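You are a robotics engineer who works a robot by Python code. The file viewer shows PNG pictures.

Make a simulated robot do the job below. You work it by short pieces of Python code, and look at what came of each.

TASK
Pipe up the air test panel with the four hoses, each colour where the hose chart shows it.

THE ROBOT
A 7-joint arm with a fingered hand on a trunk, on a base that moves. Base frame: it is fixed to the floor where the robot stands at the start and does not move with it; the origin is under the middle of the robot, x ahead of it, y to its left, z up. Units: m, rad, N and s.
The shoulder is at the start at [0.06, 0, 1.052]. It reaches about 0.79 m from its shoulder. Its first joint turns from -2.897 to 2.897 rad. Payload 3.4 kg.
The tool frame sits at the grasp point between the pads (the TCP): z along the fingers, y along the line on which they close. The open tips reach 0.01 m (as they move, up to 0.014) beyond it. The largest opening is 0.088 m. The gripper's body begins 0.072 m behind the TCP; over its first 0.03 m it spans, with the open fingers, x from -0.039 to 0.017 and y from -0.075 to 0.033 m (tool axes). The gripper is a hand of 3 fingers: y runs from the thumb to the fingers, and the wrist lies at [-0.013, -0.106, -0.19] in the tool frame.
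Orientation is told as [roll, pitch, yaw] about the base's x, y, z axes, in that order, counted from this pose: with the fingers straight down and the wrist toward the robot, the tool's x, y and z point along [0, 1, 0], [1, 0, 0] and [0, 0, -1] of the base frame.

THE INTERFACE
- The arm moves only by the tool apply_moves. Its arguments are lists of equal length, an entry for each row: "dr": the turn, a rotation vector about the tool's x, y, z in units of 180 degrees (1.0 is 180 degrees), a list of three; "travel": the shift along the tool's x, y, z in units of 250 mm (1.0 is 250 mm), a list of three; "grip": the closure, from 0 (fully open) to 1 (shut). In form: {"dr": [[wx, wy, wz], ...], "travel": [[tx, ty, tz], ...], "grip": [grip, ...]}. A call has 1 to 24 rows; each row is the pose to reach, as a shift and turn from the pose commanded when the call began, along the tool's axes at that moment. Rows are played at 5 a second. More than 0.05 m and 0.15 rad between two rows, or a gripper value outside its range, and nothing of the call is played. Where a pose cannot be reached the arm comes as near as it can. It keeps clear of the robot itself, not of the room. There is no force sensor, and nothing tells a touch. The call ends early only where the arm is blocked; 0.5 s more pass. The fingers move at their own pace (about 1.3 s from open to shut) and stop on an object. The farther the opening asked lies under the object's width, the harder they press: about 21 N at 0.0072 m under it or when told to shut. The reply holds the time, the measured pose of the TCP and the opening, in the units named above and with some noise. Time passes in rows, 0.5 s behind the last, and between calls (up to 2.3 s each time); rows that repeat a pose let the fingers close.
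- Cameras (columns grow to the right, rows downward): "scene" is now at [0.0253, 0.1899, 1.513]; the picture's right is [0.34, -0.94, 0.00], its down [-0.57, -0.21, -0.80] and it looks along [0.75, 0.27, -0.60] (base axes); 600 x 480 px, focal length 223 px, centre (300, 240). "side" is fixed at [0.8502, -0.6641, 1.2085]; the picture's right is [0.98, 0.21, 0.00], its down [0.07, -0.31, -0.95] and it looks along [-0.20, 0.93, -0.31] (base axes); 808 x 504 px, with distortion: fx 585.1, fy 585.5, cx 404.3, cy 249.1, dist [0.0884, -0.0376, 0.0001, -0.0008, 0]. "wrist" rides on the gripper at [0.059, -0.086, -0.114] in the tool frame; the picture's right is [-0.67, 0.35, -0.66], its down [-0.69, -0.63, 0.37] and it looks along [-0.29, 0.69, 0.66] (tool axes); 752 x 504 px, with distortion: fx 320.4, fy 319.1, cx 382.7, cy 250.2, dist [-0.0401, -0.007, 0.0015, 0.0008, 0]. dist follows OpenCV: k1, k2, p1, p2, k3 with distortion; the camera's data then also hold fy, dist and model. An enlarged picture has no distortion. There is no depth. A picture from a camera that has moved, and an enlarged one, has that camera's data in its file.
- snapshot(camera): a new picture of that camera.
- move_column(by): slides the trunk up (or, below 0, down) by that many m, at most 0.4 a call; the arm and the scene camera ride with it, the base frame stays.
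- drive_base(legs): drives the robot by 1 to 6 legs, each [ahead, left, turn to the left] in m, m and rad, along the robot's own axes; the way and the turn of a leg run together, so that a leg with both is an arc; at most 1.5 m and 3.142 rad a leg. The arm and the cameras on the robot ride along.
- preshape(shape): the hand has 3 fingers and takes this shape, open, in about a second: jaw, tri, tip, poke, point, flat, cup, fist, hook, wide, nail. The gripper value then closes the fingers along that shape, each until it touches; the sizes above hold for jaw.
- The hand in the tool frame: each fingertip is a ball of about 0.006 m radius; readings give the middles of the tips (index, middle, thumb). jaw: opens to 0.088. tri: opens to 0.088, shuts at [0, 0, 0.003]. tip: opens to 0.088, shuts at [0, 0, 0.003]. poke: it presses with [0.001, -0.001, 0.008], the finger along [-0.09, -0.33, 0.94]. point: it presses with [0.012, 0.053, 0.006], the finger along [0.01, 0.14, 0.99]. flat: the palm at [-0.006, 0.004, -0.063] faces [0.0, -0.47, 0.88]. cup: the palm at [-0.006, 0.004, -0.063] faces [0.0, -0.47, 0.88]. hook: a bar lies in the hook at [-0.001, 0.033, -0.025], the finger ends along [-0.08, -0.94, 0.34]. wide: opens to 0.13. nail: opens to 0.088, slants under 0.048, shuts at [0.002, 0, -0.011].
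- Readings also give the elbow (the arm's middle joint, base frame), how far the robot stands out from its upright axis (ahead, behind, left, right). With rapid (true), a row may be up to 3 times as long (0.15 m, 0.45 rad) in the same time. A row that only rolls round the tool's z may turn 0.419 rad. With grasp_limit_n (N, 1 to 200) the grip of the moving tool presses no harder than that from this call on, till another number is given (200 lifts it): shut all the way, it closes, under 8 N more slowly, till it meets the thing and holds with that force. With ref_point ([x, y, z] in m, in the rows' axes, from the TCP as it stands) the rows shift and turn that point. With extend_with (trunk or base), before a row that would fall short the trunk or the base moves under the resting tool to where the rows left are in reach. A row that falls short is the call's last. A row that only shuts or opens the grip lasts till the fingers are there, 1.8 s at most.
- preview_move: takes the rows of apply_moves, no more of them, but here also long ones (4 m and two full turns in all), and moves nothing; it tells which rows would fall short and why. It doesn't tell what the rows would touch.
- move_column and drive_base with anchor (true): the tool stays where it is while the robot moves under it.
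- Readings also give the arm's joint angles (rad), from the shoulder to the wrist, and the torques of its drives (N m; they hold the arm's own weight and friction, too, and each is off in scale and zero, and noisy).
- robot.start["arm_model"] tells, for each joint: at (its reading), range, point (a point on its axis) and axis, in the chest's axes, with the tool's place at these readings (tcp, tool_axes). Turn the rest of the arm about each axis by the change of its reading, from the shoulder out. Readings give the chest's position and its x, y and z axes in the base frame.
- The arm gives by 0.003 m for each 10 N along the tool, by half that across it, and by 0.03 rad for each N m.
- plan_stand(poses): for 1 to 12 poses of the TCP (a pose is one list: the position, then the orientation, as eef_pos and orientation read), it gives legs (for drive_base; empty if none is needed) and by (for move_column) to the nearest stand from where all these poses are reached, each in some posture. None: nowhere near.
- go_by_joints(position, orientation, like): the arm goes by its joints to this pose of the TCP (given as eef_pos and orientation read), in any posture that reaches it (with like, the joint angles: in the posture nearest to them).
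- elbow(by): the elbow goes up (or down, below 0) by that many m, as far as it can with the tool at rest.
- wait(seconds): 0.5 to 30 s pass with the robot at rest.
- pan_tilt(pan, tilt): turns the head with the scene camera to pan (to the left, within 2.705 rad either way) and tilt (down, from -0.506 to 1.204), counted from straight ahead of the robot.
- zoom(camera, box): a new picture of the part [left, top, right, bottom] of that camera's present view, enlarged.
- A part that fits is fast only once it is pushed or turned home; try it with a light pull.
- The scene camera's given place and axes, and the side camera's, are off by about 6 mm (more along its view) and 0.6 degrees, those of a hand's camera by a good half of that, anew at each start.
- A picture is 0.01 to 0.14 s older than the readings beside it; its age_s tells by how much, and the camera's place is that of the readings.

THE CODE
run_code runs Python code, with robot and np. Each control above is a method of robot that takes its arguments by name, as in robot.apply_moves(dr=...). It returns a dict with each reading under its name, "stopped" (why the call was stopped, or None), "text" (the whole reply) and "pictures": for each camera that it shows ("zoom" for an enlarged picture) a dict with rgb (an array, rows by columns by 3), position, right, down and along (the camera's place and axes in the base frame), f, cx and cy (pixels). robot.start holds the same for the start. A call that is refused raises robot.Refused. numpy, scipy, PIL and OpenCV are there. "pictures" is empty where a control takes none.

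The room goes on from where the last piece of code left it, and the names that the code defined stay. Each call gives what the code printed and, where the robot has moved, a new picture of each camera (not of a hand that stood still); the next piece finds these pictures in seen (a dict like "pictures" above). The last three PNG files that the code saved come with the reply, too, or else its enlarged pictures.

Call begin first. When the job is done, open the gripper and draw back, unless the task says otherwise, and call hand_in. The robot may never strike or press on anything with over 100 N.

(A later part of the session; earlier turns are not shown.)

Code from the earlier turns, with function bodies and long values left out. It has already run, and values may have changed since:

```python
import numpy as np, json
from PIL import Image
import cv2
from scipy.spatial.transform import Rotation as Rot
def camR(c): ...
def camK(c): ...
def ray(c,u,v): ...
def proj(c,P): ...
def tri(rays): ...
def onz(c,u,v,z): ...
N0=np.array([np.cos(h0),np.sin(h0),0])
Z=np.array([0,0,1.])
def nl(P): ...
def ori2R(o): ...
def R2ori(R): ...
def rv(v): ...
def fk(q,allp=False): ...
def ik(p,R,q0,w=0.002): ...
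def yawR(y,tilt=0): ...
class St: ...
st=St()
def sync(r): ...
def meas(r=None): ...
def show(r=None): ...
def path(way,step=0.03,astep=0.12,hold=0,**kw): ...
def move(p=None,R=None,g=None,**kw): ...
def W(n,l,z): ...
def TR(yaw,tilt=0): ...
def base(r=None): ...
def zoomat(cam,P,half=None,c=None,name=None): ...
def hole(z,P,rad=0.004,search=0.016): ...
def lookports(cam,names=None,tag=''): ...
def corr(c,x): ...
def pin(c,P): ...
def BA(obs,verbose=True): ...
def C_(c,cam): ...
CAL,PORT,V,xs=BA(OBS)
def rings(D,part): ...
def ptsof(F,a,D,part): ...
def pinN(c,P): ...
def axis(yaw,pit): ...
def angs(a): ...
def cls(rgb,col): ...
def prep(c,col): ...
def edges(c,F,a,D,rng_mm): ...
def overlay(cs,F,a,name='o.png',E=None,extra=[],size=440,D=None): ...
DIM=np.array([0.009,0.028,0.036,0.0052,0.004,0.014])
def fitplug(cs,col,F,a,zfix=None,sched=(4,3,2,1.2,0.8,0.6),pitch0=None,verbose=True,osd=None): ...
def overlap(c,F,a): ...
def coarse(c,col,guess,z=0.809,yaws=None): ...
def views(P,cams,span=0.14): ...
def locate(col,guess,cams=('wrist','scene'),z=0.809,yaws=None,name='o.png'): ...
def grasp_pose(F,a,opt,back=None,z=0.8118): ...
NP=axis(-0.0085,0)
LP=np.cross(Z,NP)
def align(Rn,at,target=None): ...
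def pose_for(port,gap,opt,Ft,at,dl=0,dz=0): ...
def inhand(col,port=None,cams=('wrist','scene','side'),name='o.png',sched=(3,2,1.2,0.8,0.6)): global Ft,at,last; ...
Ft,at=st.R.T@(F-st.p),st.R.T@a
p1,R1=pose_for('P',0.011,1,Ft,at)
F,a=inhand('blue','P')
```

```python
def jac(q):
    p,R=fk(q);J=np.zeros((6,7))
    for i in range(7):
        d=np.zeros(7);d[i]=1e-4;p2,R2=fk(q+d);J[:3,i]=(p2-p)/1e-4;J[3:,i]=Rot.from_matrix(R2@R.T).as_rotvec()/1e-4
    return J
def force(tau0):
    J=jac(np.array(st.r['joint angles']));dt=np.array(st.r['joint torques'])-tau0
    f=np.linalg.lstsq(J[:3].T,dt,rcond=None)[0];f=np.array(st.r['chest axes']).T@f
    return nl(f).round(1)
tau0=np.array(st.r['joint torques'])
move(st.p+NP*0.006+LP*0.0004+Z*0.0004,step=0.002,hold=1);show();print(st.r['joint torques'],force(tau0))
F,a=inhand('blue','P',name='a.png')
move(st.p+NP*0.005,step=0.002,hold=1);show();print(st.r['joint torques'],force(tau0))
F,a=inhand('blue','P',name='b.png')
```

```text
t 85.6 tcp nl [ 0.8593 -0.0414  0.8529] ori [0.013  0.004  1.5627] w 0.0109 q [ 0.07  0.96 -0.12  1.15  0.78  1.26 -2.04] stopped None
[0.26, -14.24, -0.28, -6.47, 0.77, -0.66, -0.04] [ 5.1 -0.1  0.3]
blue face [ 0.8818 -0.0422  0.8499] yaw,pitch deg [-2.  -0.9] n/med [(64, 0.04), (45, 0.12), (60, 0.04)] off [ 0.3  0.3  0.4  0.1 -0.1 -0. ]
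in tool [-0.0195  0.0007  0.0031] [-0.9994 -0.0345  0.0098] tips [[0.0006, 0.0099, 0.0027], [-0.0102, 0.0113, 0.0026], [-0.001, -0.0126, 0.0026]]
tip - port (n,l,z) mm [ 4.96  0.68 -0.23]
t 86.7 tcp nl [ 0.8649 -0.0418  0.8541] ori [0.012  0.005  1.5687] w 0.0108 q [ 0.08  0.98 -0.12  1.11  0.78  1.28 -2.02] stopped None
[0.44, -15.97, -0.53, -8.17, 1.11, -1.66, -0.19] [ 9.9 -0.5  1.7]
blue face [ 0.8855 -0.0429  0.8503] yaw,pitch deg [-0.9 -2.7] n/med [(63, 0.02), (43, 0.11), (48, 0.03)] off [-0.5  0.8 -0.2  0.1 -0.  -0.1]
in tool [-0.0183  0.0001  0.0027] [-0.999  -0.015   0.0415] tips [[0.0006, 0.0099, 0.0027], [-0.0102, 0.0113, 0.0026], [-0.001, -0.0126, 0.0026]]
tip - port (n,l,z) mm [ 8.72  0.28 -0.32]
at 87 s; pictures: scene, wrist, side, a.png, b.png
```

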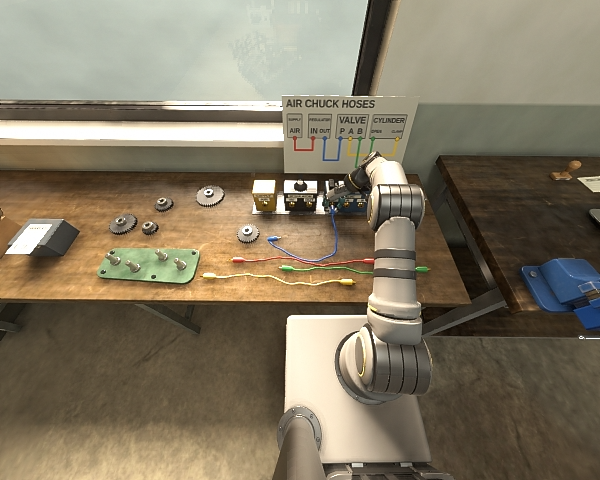

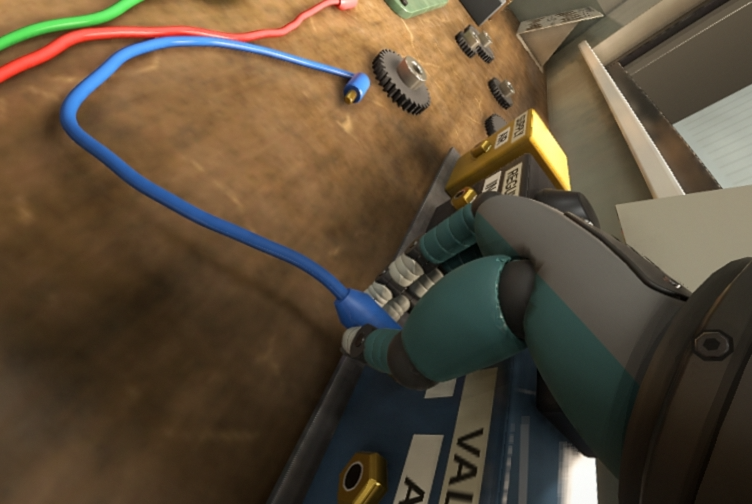

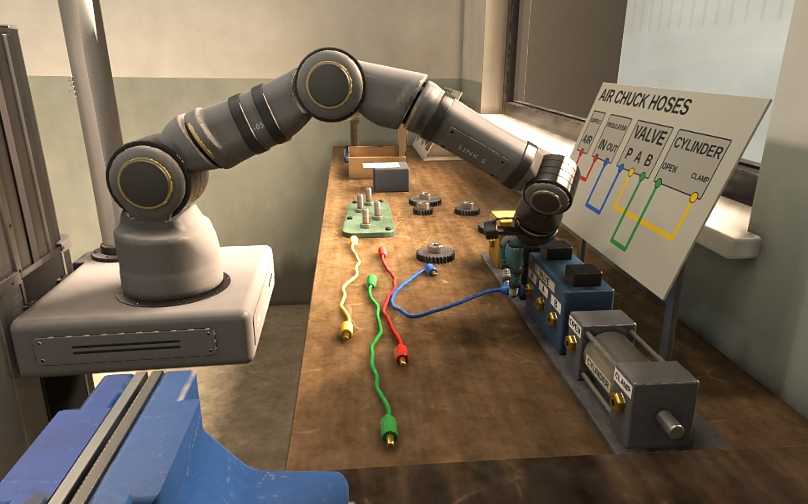

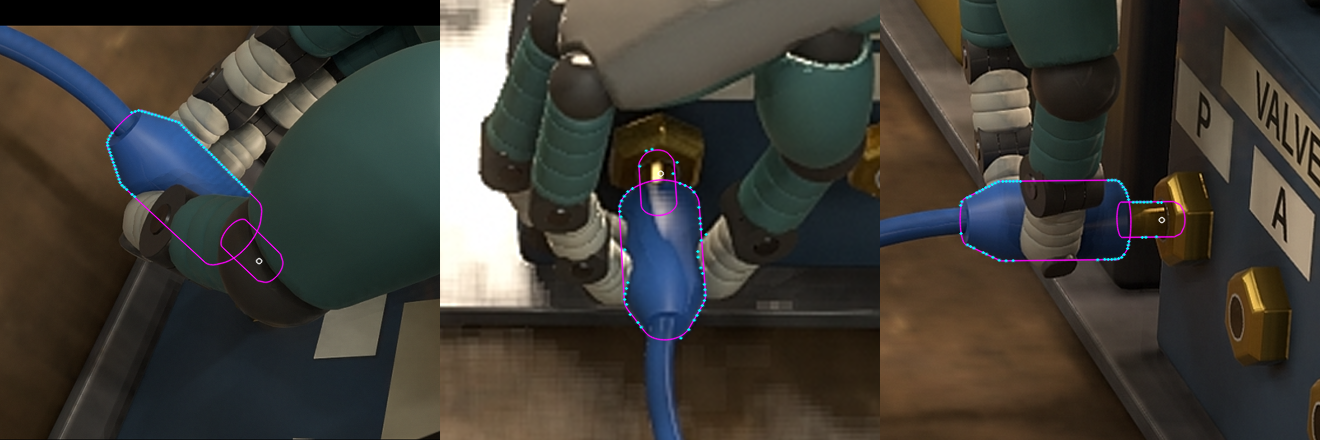

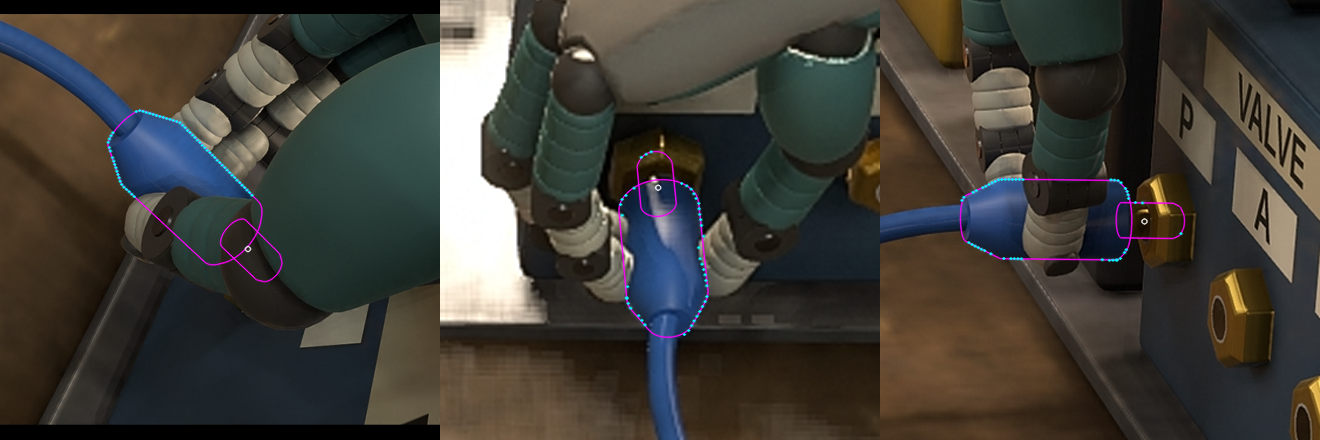

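```python
def depth(port):
    cs,F,a=last;return float((F+a*DIM[5]-PORT[port])@NP)
for i in range(3):
    move(st.p+NP*0.003-Z*0.0003,step=0.002,hold=1);fo=force(tau0);print('force',fo)
    F,a=inhand('blue','P',name='abc'[i]+'.png')
    if depth('P')>0.0135 or np.linalg.norm(fo)>25: break
```

```text
force [14.4 -0.9  2.1]
blue face [ 0.8861 -0.0428  0.8503] yaw,pitch deg [-1.6 -2.5] n/med [(64, 0.03), (43, 0.15), (49, 0.03)] off [-0.3  0.5 -0.3  0.2 -0.  -0.1]
in tool [-0.0159  0.0001  0.0024] [-0.9989 -0.0278  0.0371] tips [[0.0017, 0.0097, 0.0026], [-0.0102, 0.0113, 0.0026], [-0.0001, -0.0134, 0.0025]]
tip - port (n,l,z) mm [ 9.3   0.15 -0.24]
force [12.7 -0.5  1.6]
blue face [ 0.8904 -0.0427  0.85  ] yaw,pitch deg [-2.8 -1. ] n/med [(56, 0.03), (31, 0.1), (45, 0.08)] off [-0.4  0.3 -0.3 -0.  -0.  -0.1]
in tool [-0.0171  0.0003  0.0024] [-0.9988 -0.0484  0.0119] tips [[0.0017, 0.0096, 0.0037], [-0.0102, 0.0113, 0.0026], [-0.0001, -0.0134, 0.0025]]
tip - port (n,l,z) mm [13.56  0.01 -0.16]
at 89 s; pictures: scene, wrist, side, a.png, b.png
```

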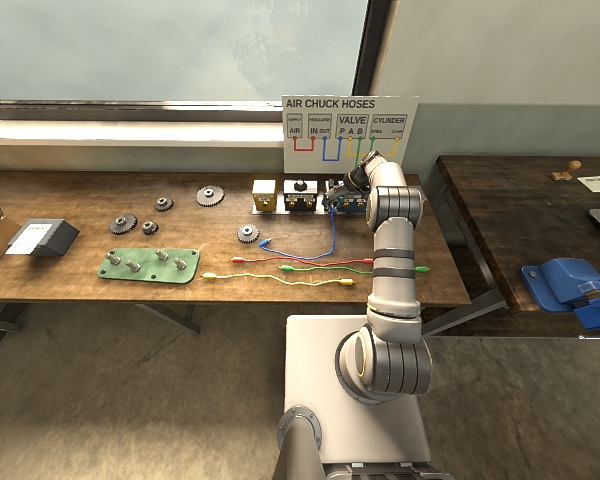

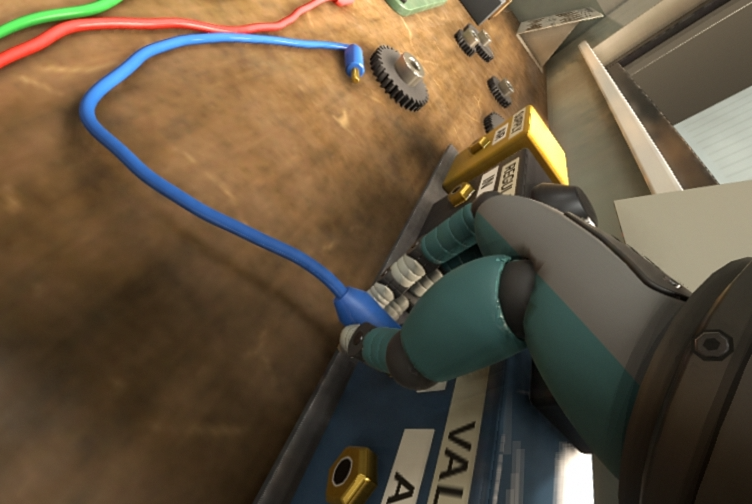

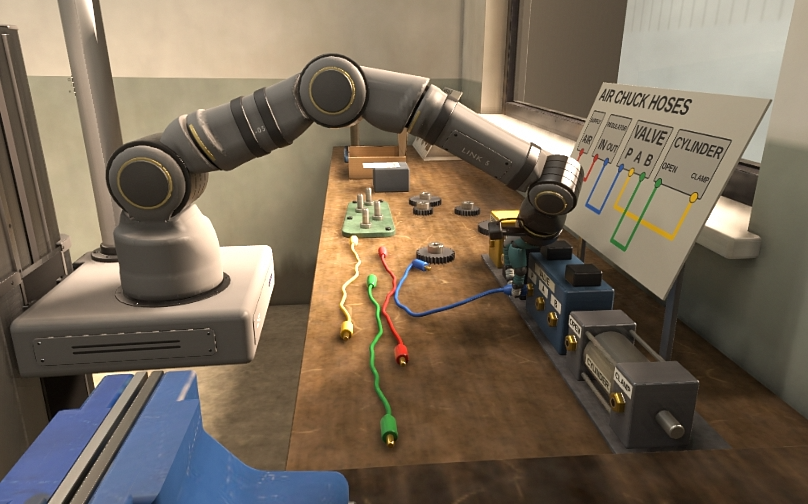

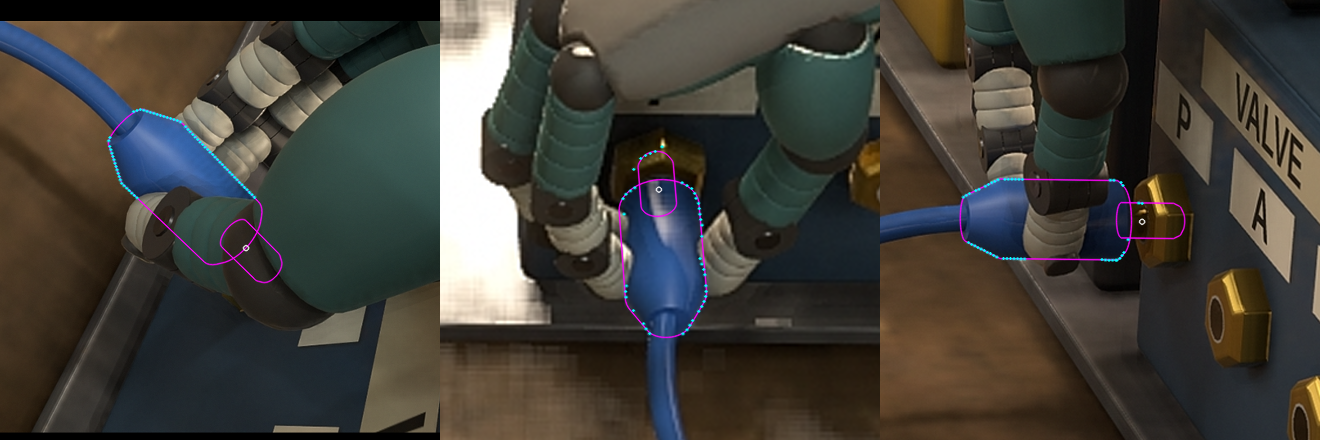

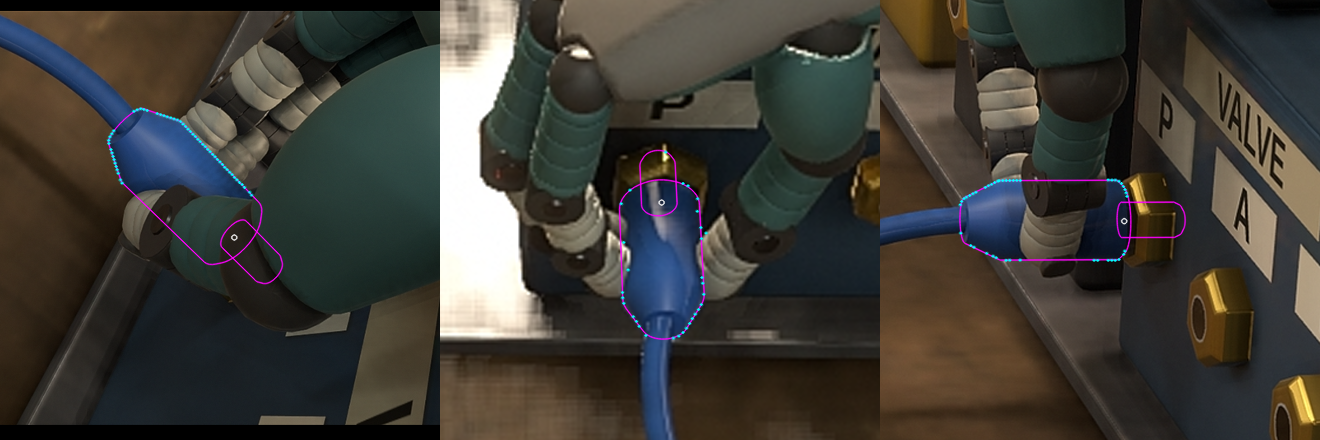

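```python
move(st.p+NP*0.002,step=0.002,hold=1);print('force',force(tau0))
F,a=inhand('blue','P',name='a.png')
move(st.p-NP*0.009,step=0.002,hold=1);print('force',force(tau0))
F,a=inhand('blue','P',name='b.png')
```

```text
force [13.6 -2.4  2.6]
blue face [ 0.8906 -0.0424  0.8499] yaw,pitch deg [-2.7 -1.2] n/med [(62, 0.03), (40, 0.19), (49, 0.05)] off [ 0.6  0.4  0.1  0.1 -0.1  0. ]
in tool [-0.0154  0.0006  0.0025] [-0.9988 -0.0474  0.0153] tips [[0.0017, 0.0096, 0.0037], [-0.009, 0.0098, 0.0032], [0.001, -0.0125, 0.0018]]
tip - port (n,l,z) mm [13.82  0.37 -0.29]
force [-2.2  2.1  0.4]
blue face [ 0.8852 -0.0422  0.85  ] yaw,pitch deg [-1.5  0.9] n/med [(32, 0.02), (22, 0.23), (15, 0.02)] off [ 0.2 -0.3 -0.  -0.5 -0.1  0.1]
in tool [-0.0189  0.0007  0.0024] [-0.9994 -0.0256 -0.0216] tips [[0.0073, 0.0088, 0.003], [-0.009, 0.0098, 0.0032], [-0.0021, -0.0143, 0.0026]]
tip - port (n,l,z) mm [8.34 0.77 0.27]
at 91 s; pictures: scene, wrist, side, a.png, b.png
```

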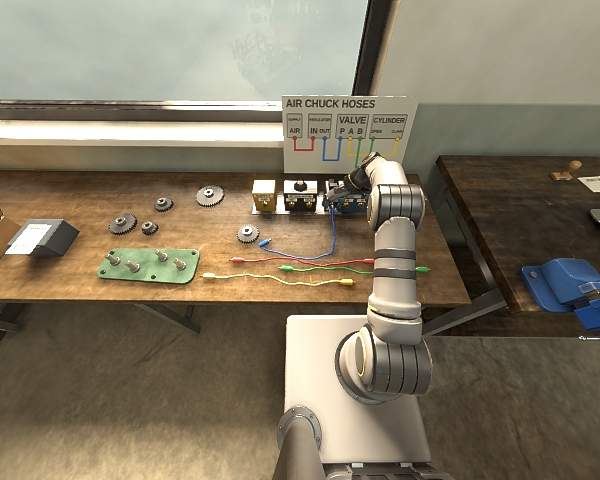

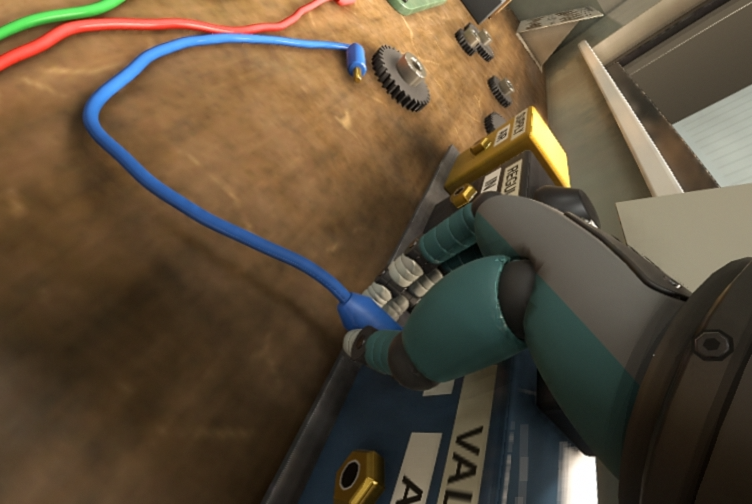

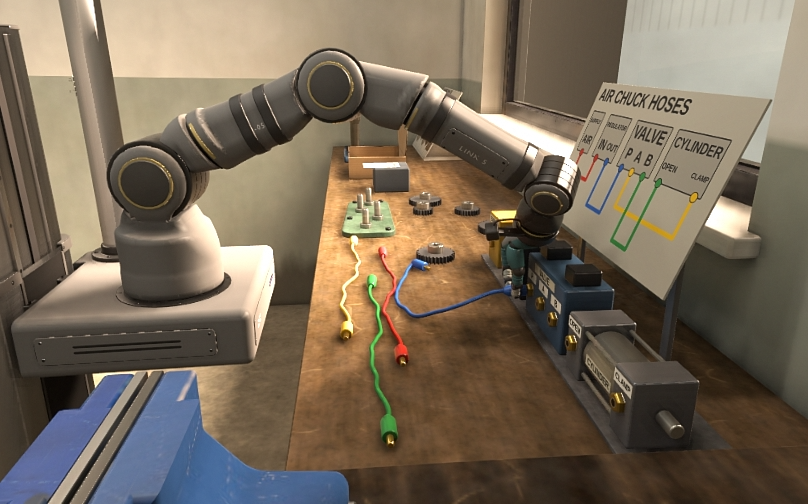

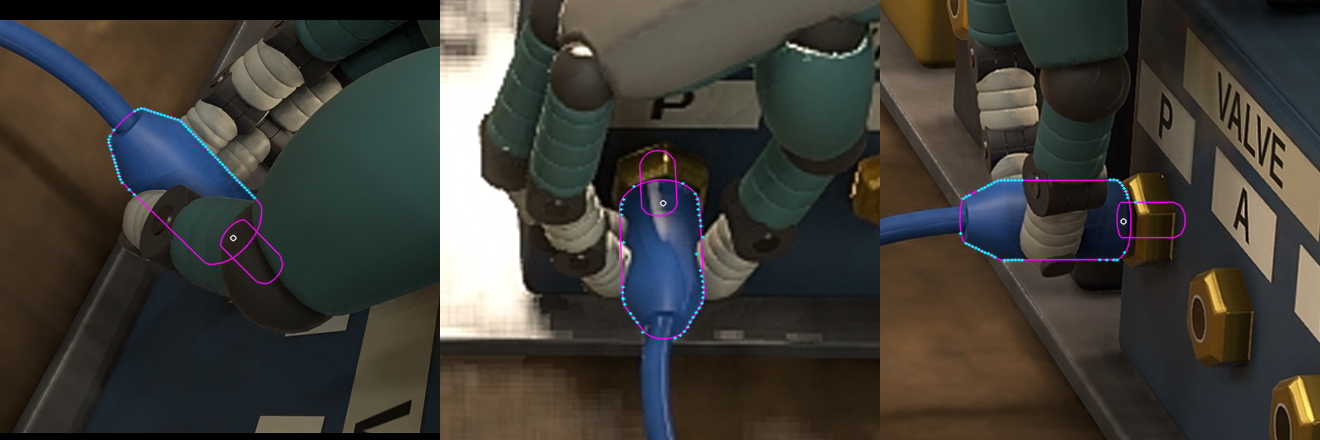

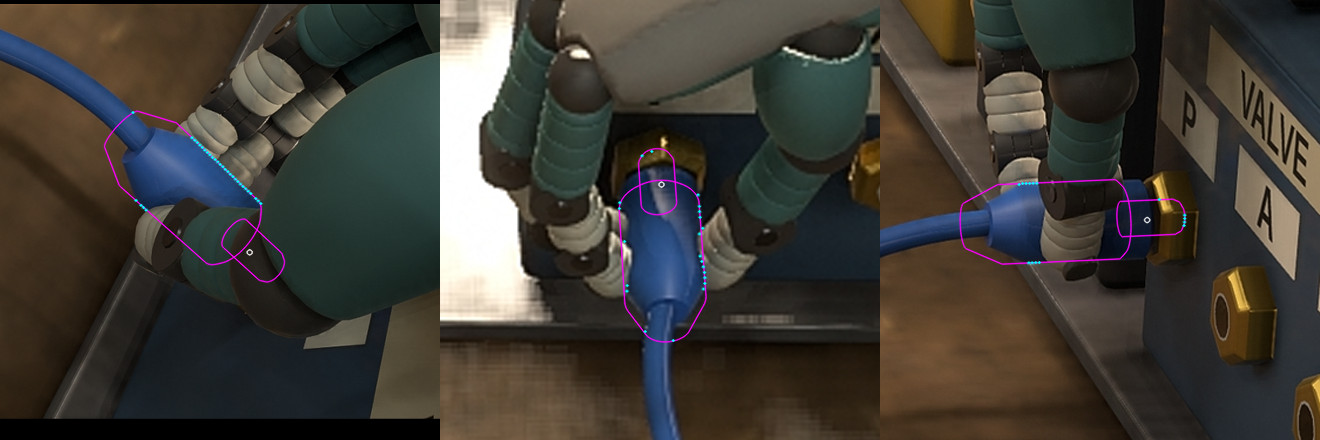

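```python
def bestfit(cs,col,starts,osd,sched=(3,2,1.2,0.8,0.6)):
    best=None
    for F0,a0 in starts:
        F,a,E,cs2=fitplug(cs,col,F0,a0,osd=osd,sched=sched,verbose=False);n=sum(len(e) for e in E)
        if best is None or n>best[0]: best=(n,F,a,E,cs2)
    n,F,a,E,cs2=best
    print(col,'face',nl(F),'yaw,pitch',np.degrees(angs(a)).round(1),'n',[len(e) for e in E],'off',[(round((c2['cx']-c['cx'])/c['f']*1e3*((F-c['position'])@c['along']),1),round((c2['cy']-c['cy'])/c['f']*1e3*((F-c['position'])@c['along']),1)) for c,c2 in zip(cs,cs2)])
    return F,a,E,cs2
np.set_printoptions(legacy='1.25')
def inhand(col,port=None,cams=('wrist','scene','side'),name='o.png',extra_starts=[]):
    global Ft,at,last
    F0,a0=st.p+st.R@Ft,st.R@at
    cs=views(F0,cams)
    F,a,E,cs2=bestfit(cs,col,[(F0+a0*d,a0) for d in (0,-0.004,0.004)]+extra_starts,[{'wrist':0.8,'scene':0.7,'side':0.3}[c] for c in cams])
    overlay(cs2,F,a,name,E,extra=[PORT[port]] if port else [])
    Ft,at=st.R.T@(F-st.p),st.R.T@a;last=(cs,F,a)
    print('  in tool',Ft,at,'tips',st.r['fingertips'])
    if port:
        d=F+a*DIM[5]-PORT[port];print('  tip - port (n,l,z) mm',(np.array([d@NP,d@LP,d[2]])*1e3).round(2))
    return F,a
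def seated(col,port,cams=('scene','side'),name='o.png'):
    cs=views(PORT[port]-NP*0.01,cams)
    F,a,E,cs2=bestfit(cs,col,[(PORT[port]-NP*d,NP) for d in (0,0.004,0.008)],[{'wrist':0.8,'scene':0.7,'side':0.3}[c] for c in cams])
    overlay(cs2,F,a,name,E,extra=[PORT[port]]);d=F-PORT[port];print('  ',port,'face - port mm',(np.array([d@NP,d@LP,d[2]])*1e3).round(2))
move(st.p-NP*0.002,step=0.002,hold=1);print('force',force(tau0))
seated('blue','P',name='a.png')
move(st.p+NP*0.003,step=0.002)
r=move(g=0.6,hold=1);print(r['fingertips'])
move(st.p+Z*0.03-NP*0.005,step=0.01)
move(st.p+Z*0.05-NP*0.04,step=0.02)
seated('blue','P',name='b.png')
```

```text
force [-5.6  0.4  2. ]
blue face [ 0.8904 -0.0424  0.8497] yaw,pitch [-1.7 -0. ] n [45, 47] off [(0.0, 0.0), (0.0, -0.0)]
   P face - port mm [-0.42  0.85 -0.26]
[[0.0052, 0.0229, 0.0035], [-0.0094, 0.0231, 0.0031], [-0.0003, -0.0252, 0.0021]]
blue face [ 0.8903 -0.0425  0.8497] yaw,pitch [-0.8  0.5] n [51, 90] off [(-0.0, -0.1), (-0.0, 0.0)]
   P face - port mm [-0.5   0.79 -0.27]
at 97 s; pictures: scene, wrist, side, a.png, b.png
```

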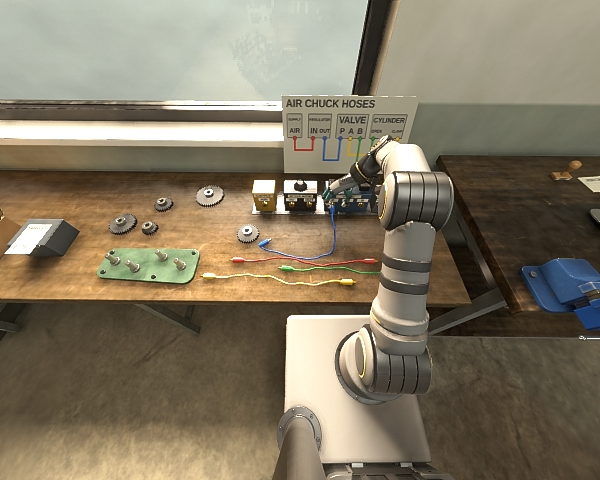

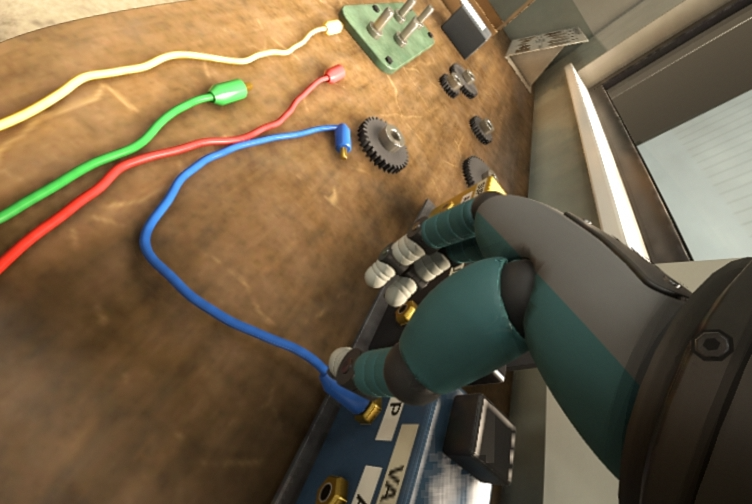

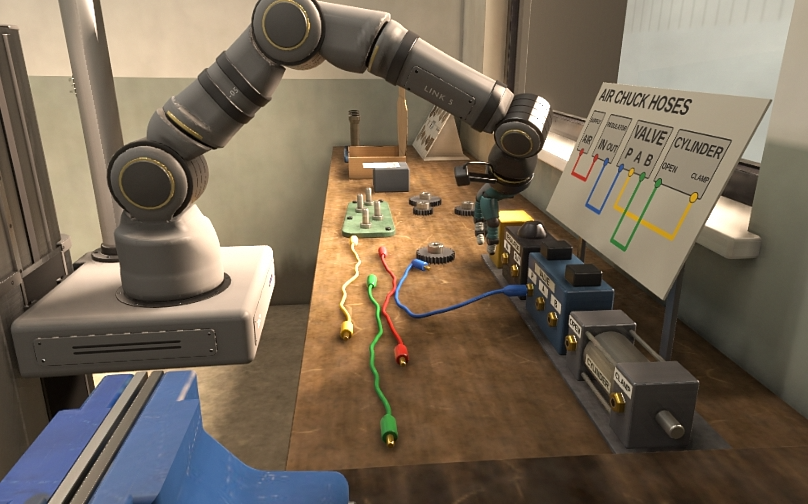

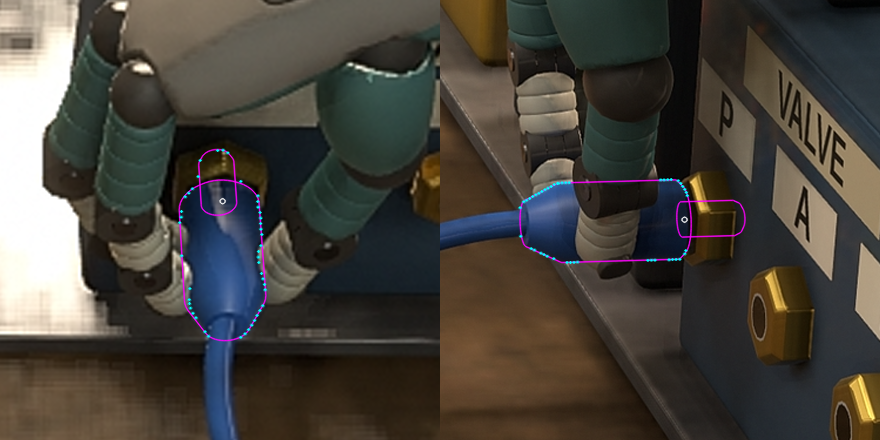

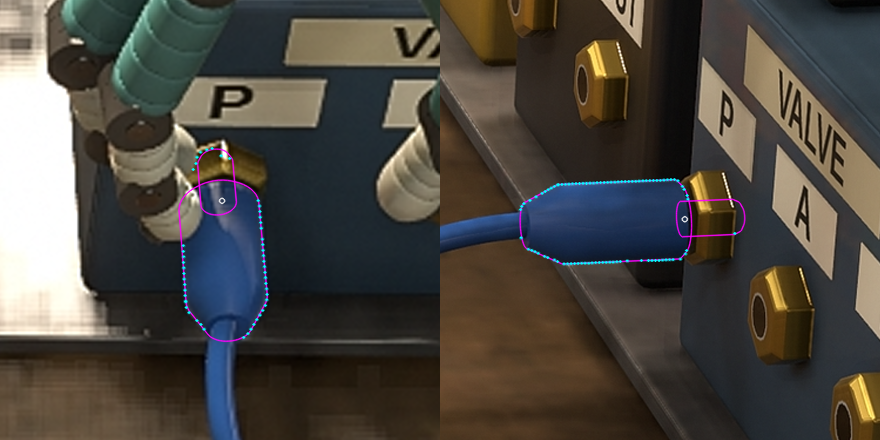

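```python
c=C_(seen['scene'],'scene');g=onz(c,264,243,0.809);print(nl(g),nl(onz(c,248,235,0.81)))
move(g+Z*0.085-N0*0.0,TR(1.0),0.55);st.r=robot.wait(seconds=0.5);show()
Fp,ap=locate('blue',g,cams=('wrist','scene','side'))
z=zoomat('scene',g,name='a.png')
```

```text
[0.751  0.2077 0.809 ] [0.7849 0.2691 0.81  ]
t 100.5 tcp nl [0.7544 0.2096 0.8951] ori [0.     0.001  0.9977] w 0.039 q [-0.54  0.45 -0.05  1.87  0.94  0.38 -1.3 ] stopped None
blue face [0.7401 0.2218 0.8057] yaw,pitch deg [124.8  -0. ] n/med [(44, 0.02), (27, 0.1), (45, 0.04)] off [-0.1 -0.  -0.1  2.1  2.6 -1.1]
at 100 s; pictures: scene, wrist, side, o.png, a.png
```

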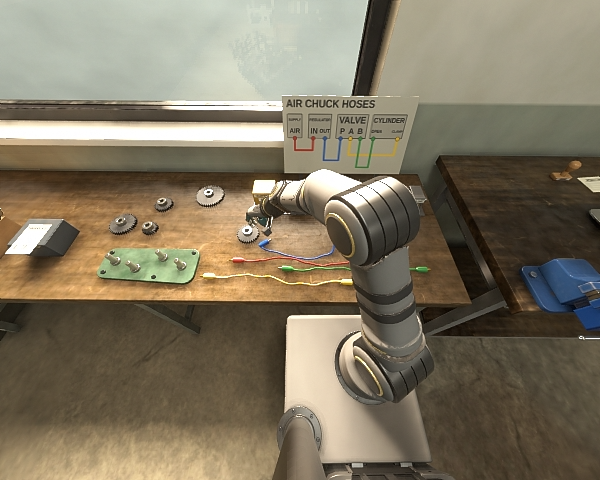

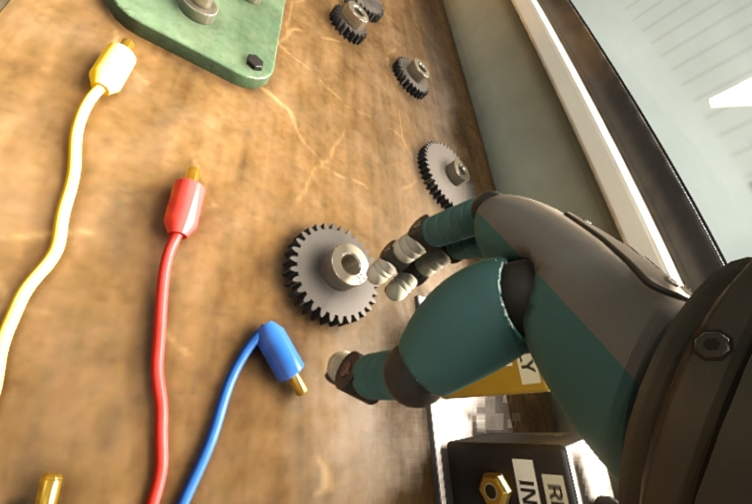

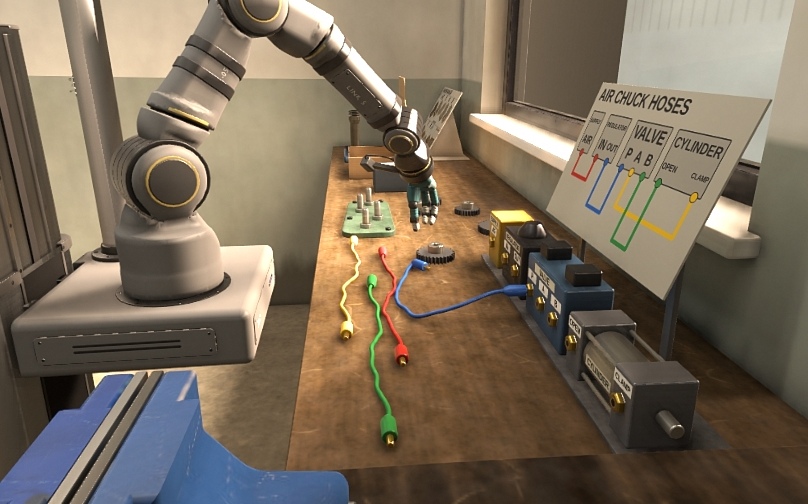

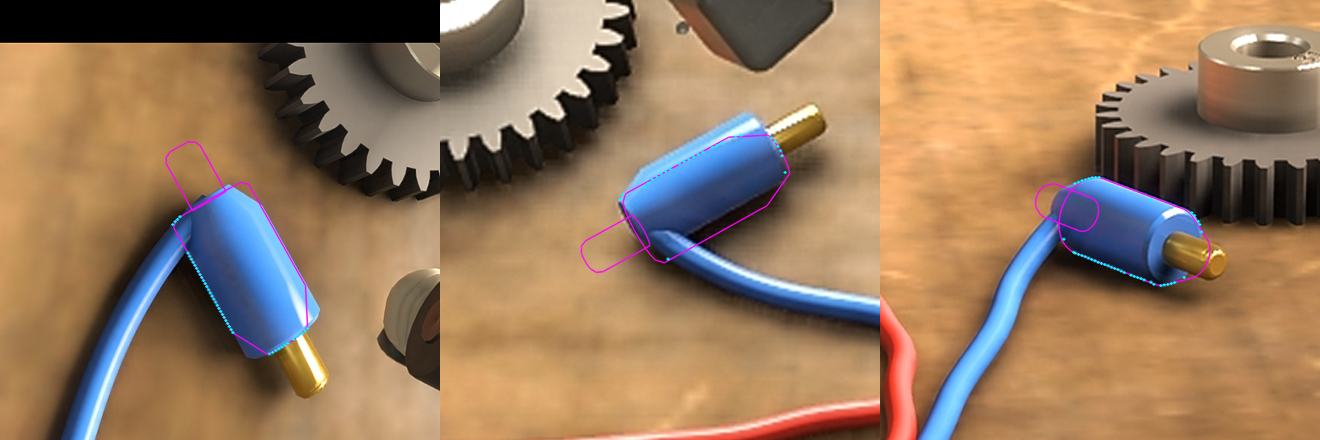

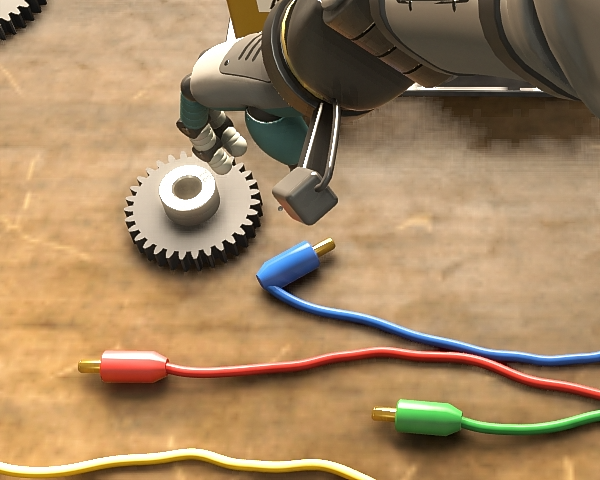

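```python
def locate(col,guess,cams=('wrist','scene'),z=0.809,yaws=None,name='o.png'):
    global last
    cs=views(guess,cams);F,a=coarse(cs[0],col,guess,z,yaws);M=F-a*0.016
    F,a,E,cs2=bestfit(cs,col,[(F,a),(M-a*0.016,-a)],[0.5 if c=='wrist' else 1.5 for c in cams],sched=(4,3,2,1.2,0.8,0.6));overlay(cs2,F,a,name,E);last=(cs2,F,a)
    return F,a
def showtips(pg,Rg,half,name='t.png',size=440):
    cs,F,a=last;tiles=[]
    for c in cs:
        im=c['rgb'].copy()
        for t in ([0.005,half,0.003],[-0.009,half,0.003],[0,-half,0.002]):
            P=pg+Rg@np.array(t);u=pinN(c,P[None])[0];rr=0.0062*c['f']/((P-c['position'])@c['along'])
            cv2.circle(im,(int(u[0]),int(u[1])),int(rr),(255,255,255),2,cv2.LINE_AA)
        tiles.append(cv2.resize(im,(int(im.shape[1]*400/im.shape[0]),400),interpolation=cv2.INTER_AREA))
    Image.fromarray(np.concatenate(tiles[:2],1)).save(name)
Fp,ap=locate('blue',g,cams=('wrist','scene','side'))
pg,Rg,yw=grasp_pose(Fp,ap,1,back=0.015);print(nl(pg),yw)
showtips(pg,Rg,0.019)
```

```text
blue face [0.759  0.1926 0.8082] yaw,pitch [-55.   0.] n [79, 38, 75] off [(0.2, 0.0), (-0.0, 2.4), (0.3, -0.3)]
[0.7504 0.2049 0.8118] 0.6107193890008258
at 100 s; pictures: o.png, t.png
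```

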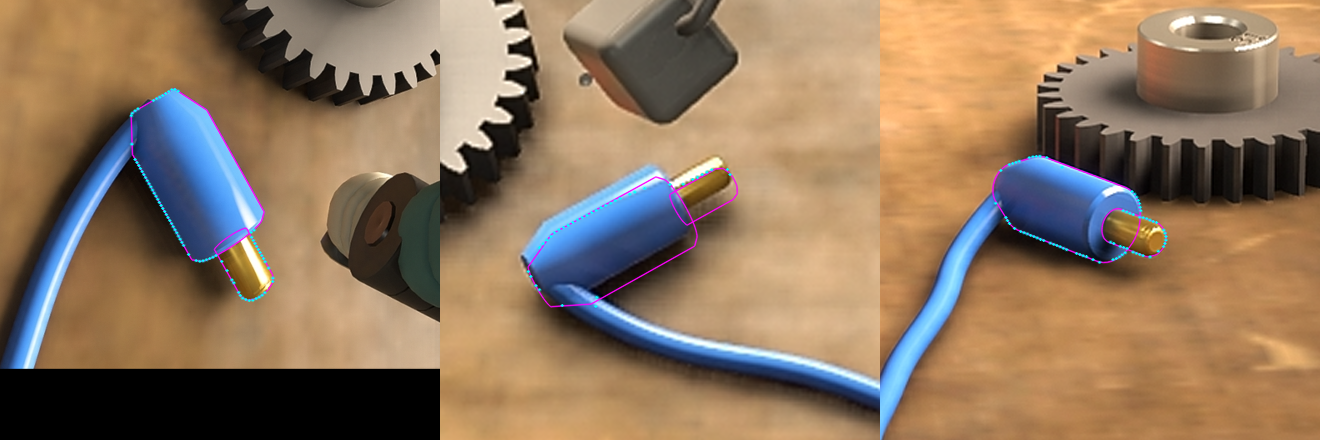

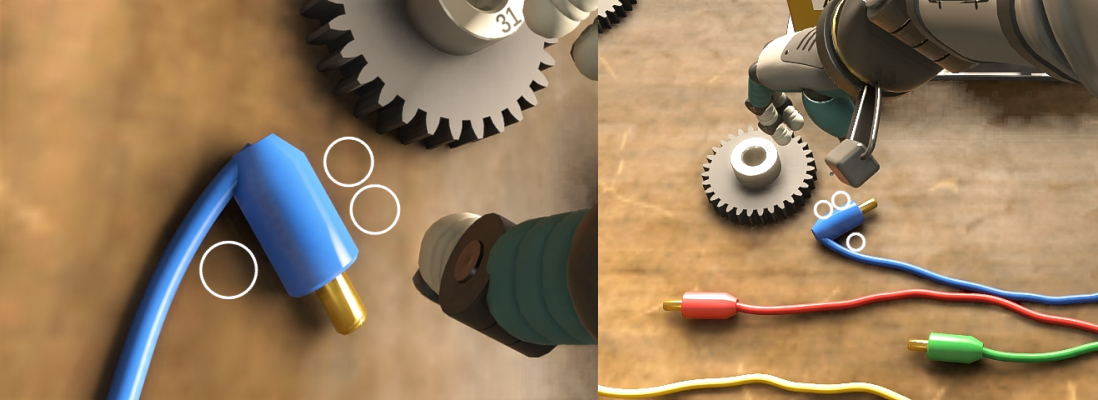

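```python
pg,Rg,yw=grasp_pose(Fp,ap,1,back=0.0145)
r=move(pg+Z*0.04,Rg,0.67,hold=3);print(r['fingertips'])
r=move(pg+Z*0.016,step=0.008,hold=1);show();print(r['fingertips'])
cs=views(Fp-ap*0.01,('wrist','scene','side'));F,a,E,cs2=bestfit(cs,'blue',[(Fp,ap)],[.5,1.5,1.]);overlay(cs2,F,a,'o.png',E,extra=[st.p+st.R@np.array(t) for t in r['fingertips']])
print('in tool',st.R.T@(F-st.p),st.R.T@a)
```

```text
[[0.0048, 0.0202, 0.0041], [-0.0092, 0.0216, 0.0028], [0.0007, -0.021, 0.0023]]
t 103.7 tcp nl [0.751  0.2045 0.83  ] ori [-0.003   0.      0.6107] w 0.0282 q [-0.44  0.57  0.17  1.97  1.01 -0.08 -1.08] stopped None
[[0.0048, 0.0202, 0.0041], [-0.0092, 0.0216, 0.0028], [0.0007, -0.021, 0.0023]]
blue face [0.7605 0.1928 0.8096] yaw,pitch [-54.9  -0.1] n [60, 19, 90] off [(0.5, -0.2), (-0.5, 1.0), (-1.2, 1.0)]
in tool [-0.0152  0.0013  0.0182] [-1.      0.0014  0.0025]
at 104 s; pictures: scene, wrist, side, o.png
```

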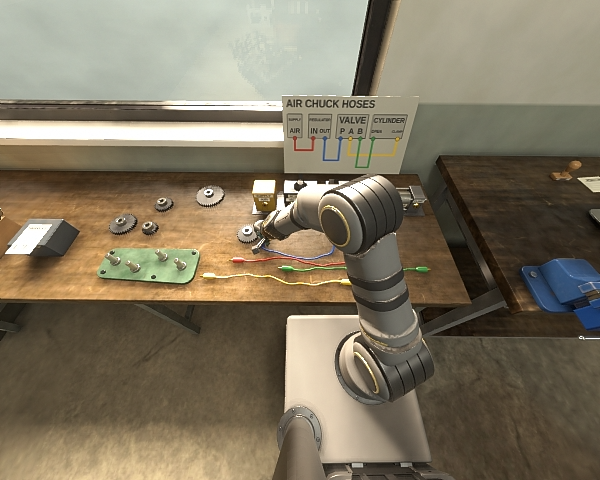

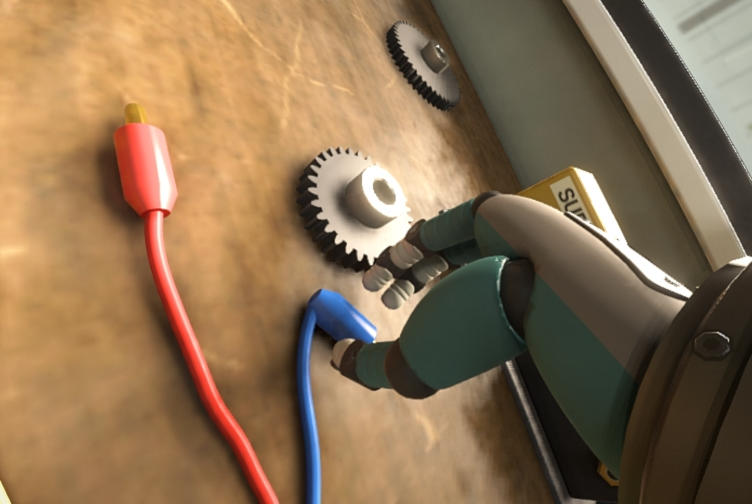

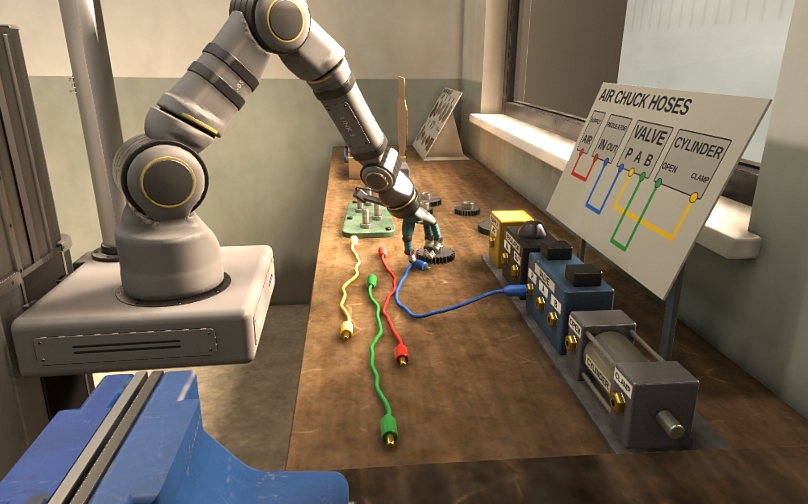

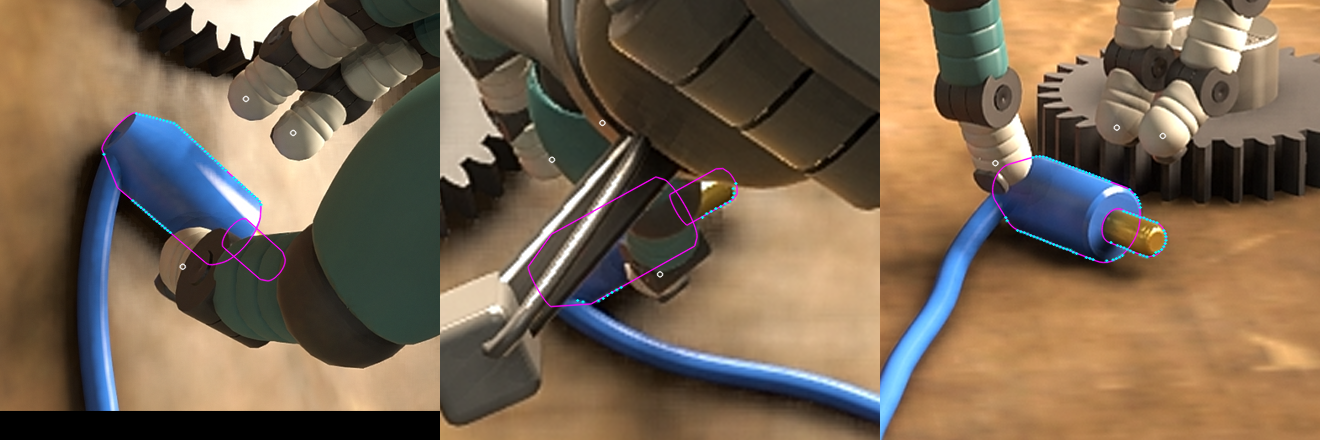

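```python
def grab(pg,opt,back):
    global Ft,at
    r=move(pg,step=0.006,hold=1);show()
    r=move(g=1.0,hold=3,grasp_limit_n=6); print(r['gripper_width'],r['fingertips'])
    r=move(g=1.0,hold=2,grasp_limit_n=200); print(r['gripper_width'],r['fingertips'])
    sg=-1 if opt==1 else 1
    Ft=np.array([sg*back,0,0.003]);at=np.array([sg*1.,0,0])
grab(pg+Rg[:,1]*0.0007,1,0.0155)
r=move(st.p+Z*0.045,step=0.008); show()
F,a=inhand('blue')
```

```text
t 104.9 tcp nl [0.7518 0.2052 0.8111] ori [-0.003   0.      0.6107] w 0.0282 q [-0.35  0.63  0.27  1.96  0.94 -0.13 -1.05] stopped None
0.0124 [[0.0051, 0.0108, 0.0035], [-0.0094, 0.0116, 0.0031], [-0.0004, -0.0145, 0.0021]]
0.0105 [[0.0031, 0.012, 0.0038], [-0.0095, 0.0108, 0.0035], [0.0008, -0.0129, 0.0017]]
t 109.3 tcp nl [0.7516 0.2061 0.8571] ori [-0.002   0.      0.6107] w 0.0 q [-0.78  0.5  -0.22  1.97  1.14  0.09 -1.08] stopped None
blue face [0.7799 0.199  0.8279] yaw,pitch [-71.9  40.3] n [38, 19, 8] off [(0.6, -0.6), (0.3, 0.0), (-0.1, 0.0)]
  in tool [-0.0213  0.0201  0.0289] [-0.7299 -0.2218 -0.6466] tips [[0.005, 0.0036, 0.0046], [-0.009, 0.0034, 0.0032], [-0.0001, -0.0045, 0.0026]]
at 109 s; pictures: scene, wrist, side, o.png
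```

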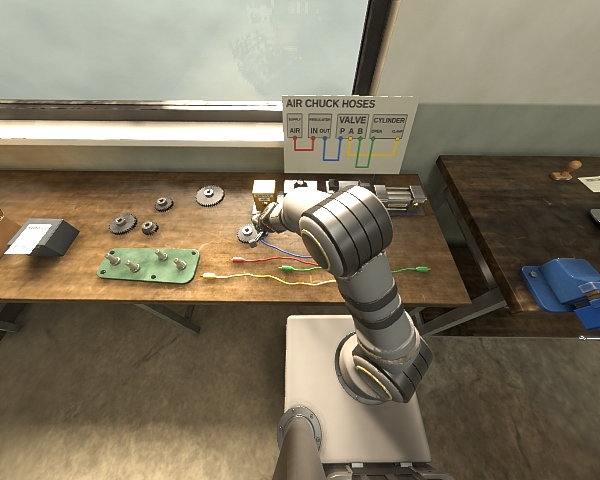

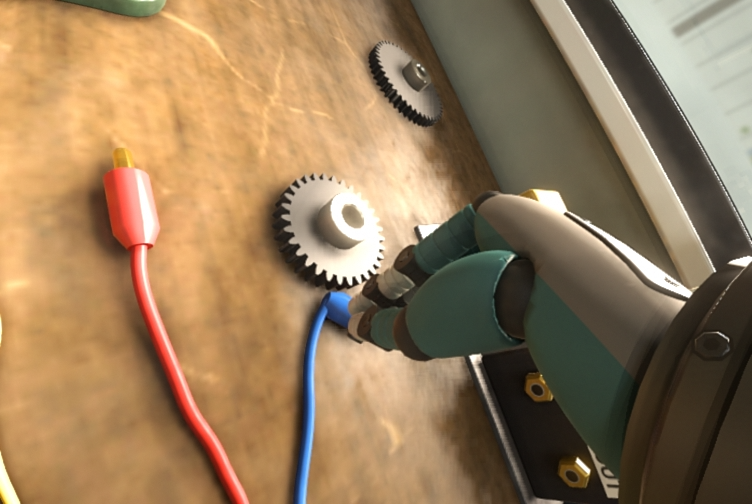

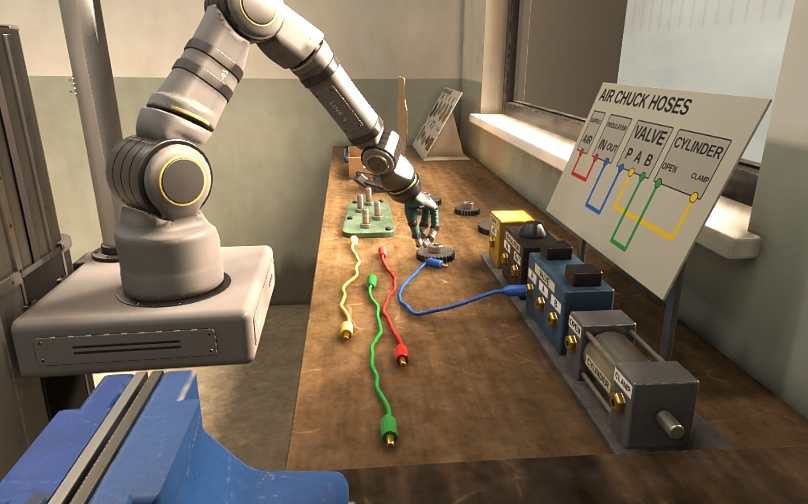

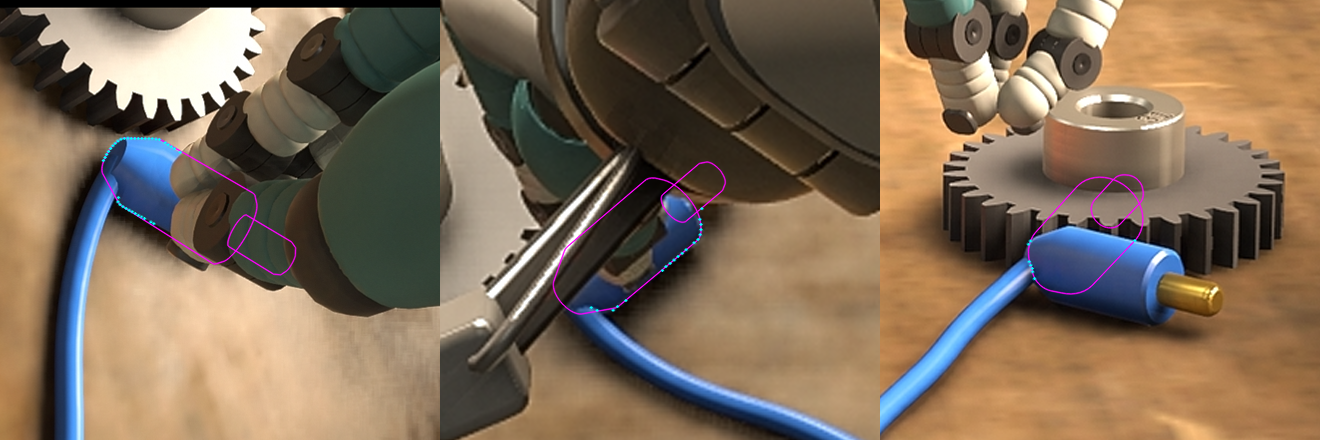

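```python
move(W(0.77,0.17,0.90),TR(1.0),0.55);st.r=robot.wait(seconds=0.5);show()
Fp,ap=locate('blue',W(0.78,0.21,0.809),cams=('wrist','scene','side'))
pg,Rg,yw=grasp_pose(Fp,ap,1,back=0.014);print(nl(pg),yw)
showtips(pg,Rg,0.019)
```

```text
t 111.3 tcp nl [0.7706 0.1713 0.9002] ori [0.002  0.008  1.0007] w 0.0373 q [-0.51  0.43 -0.14  1.88  0.99  0.48 -1.41] stopped None
blue face [0.7948 0.2004 0.8098] yaw,pitch [-42.2  -0.3] n [104, 68, 115] off [(0.3, -0.0), (-0.9, 1.5), (-0.9, 1.4)]
[0.7844 0.2098 0.8118] 0.834328753569642
at 111 s; pictures: scene, wrist, side, o.png, t.png
```

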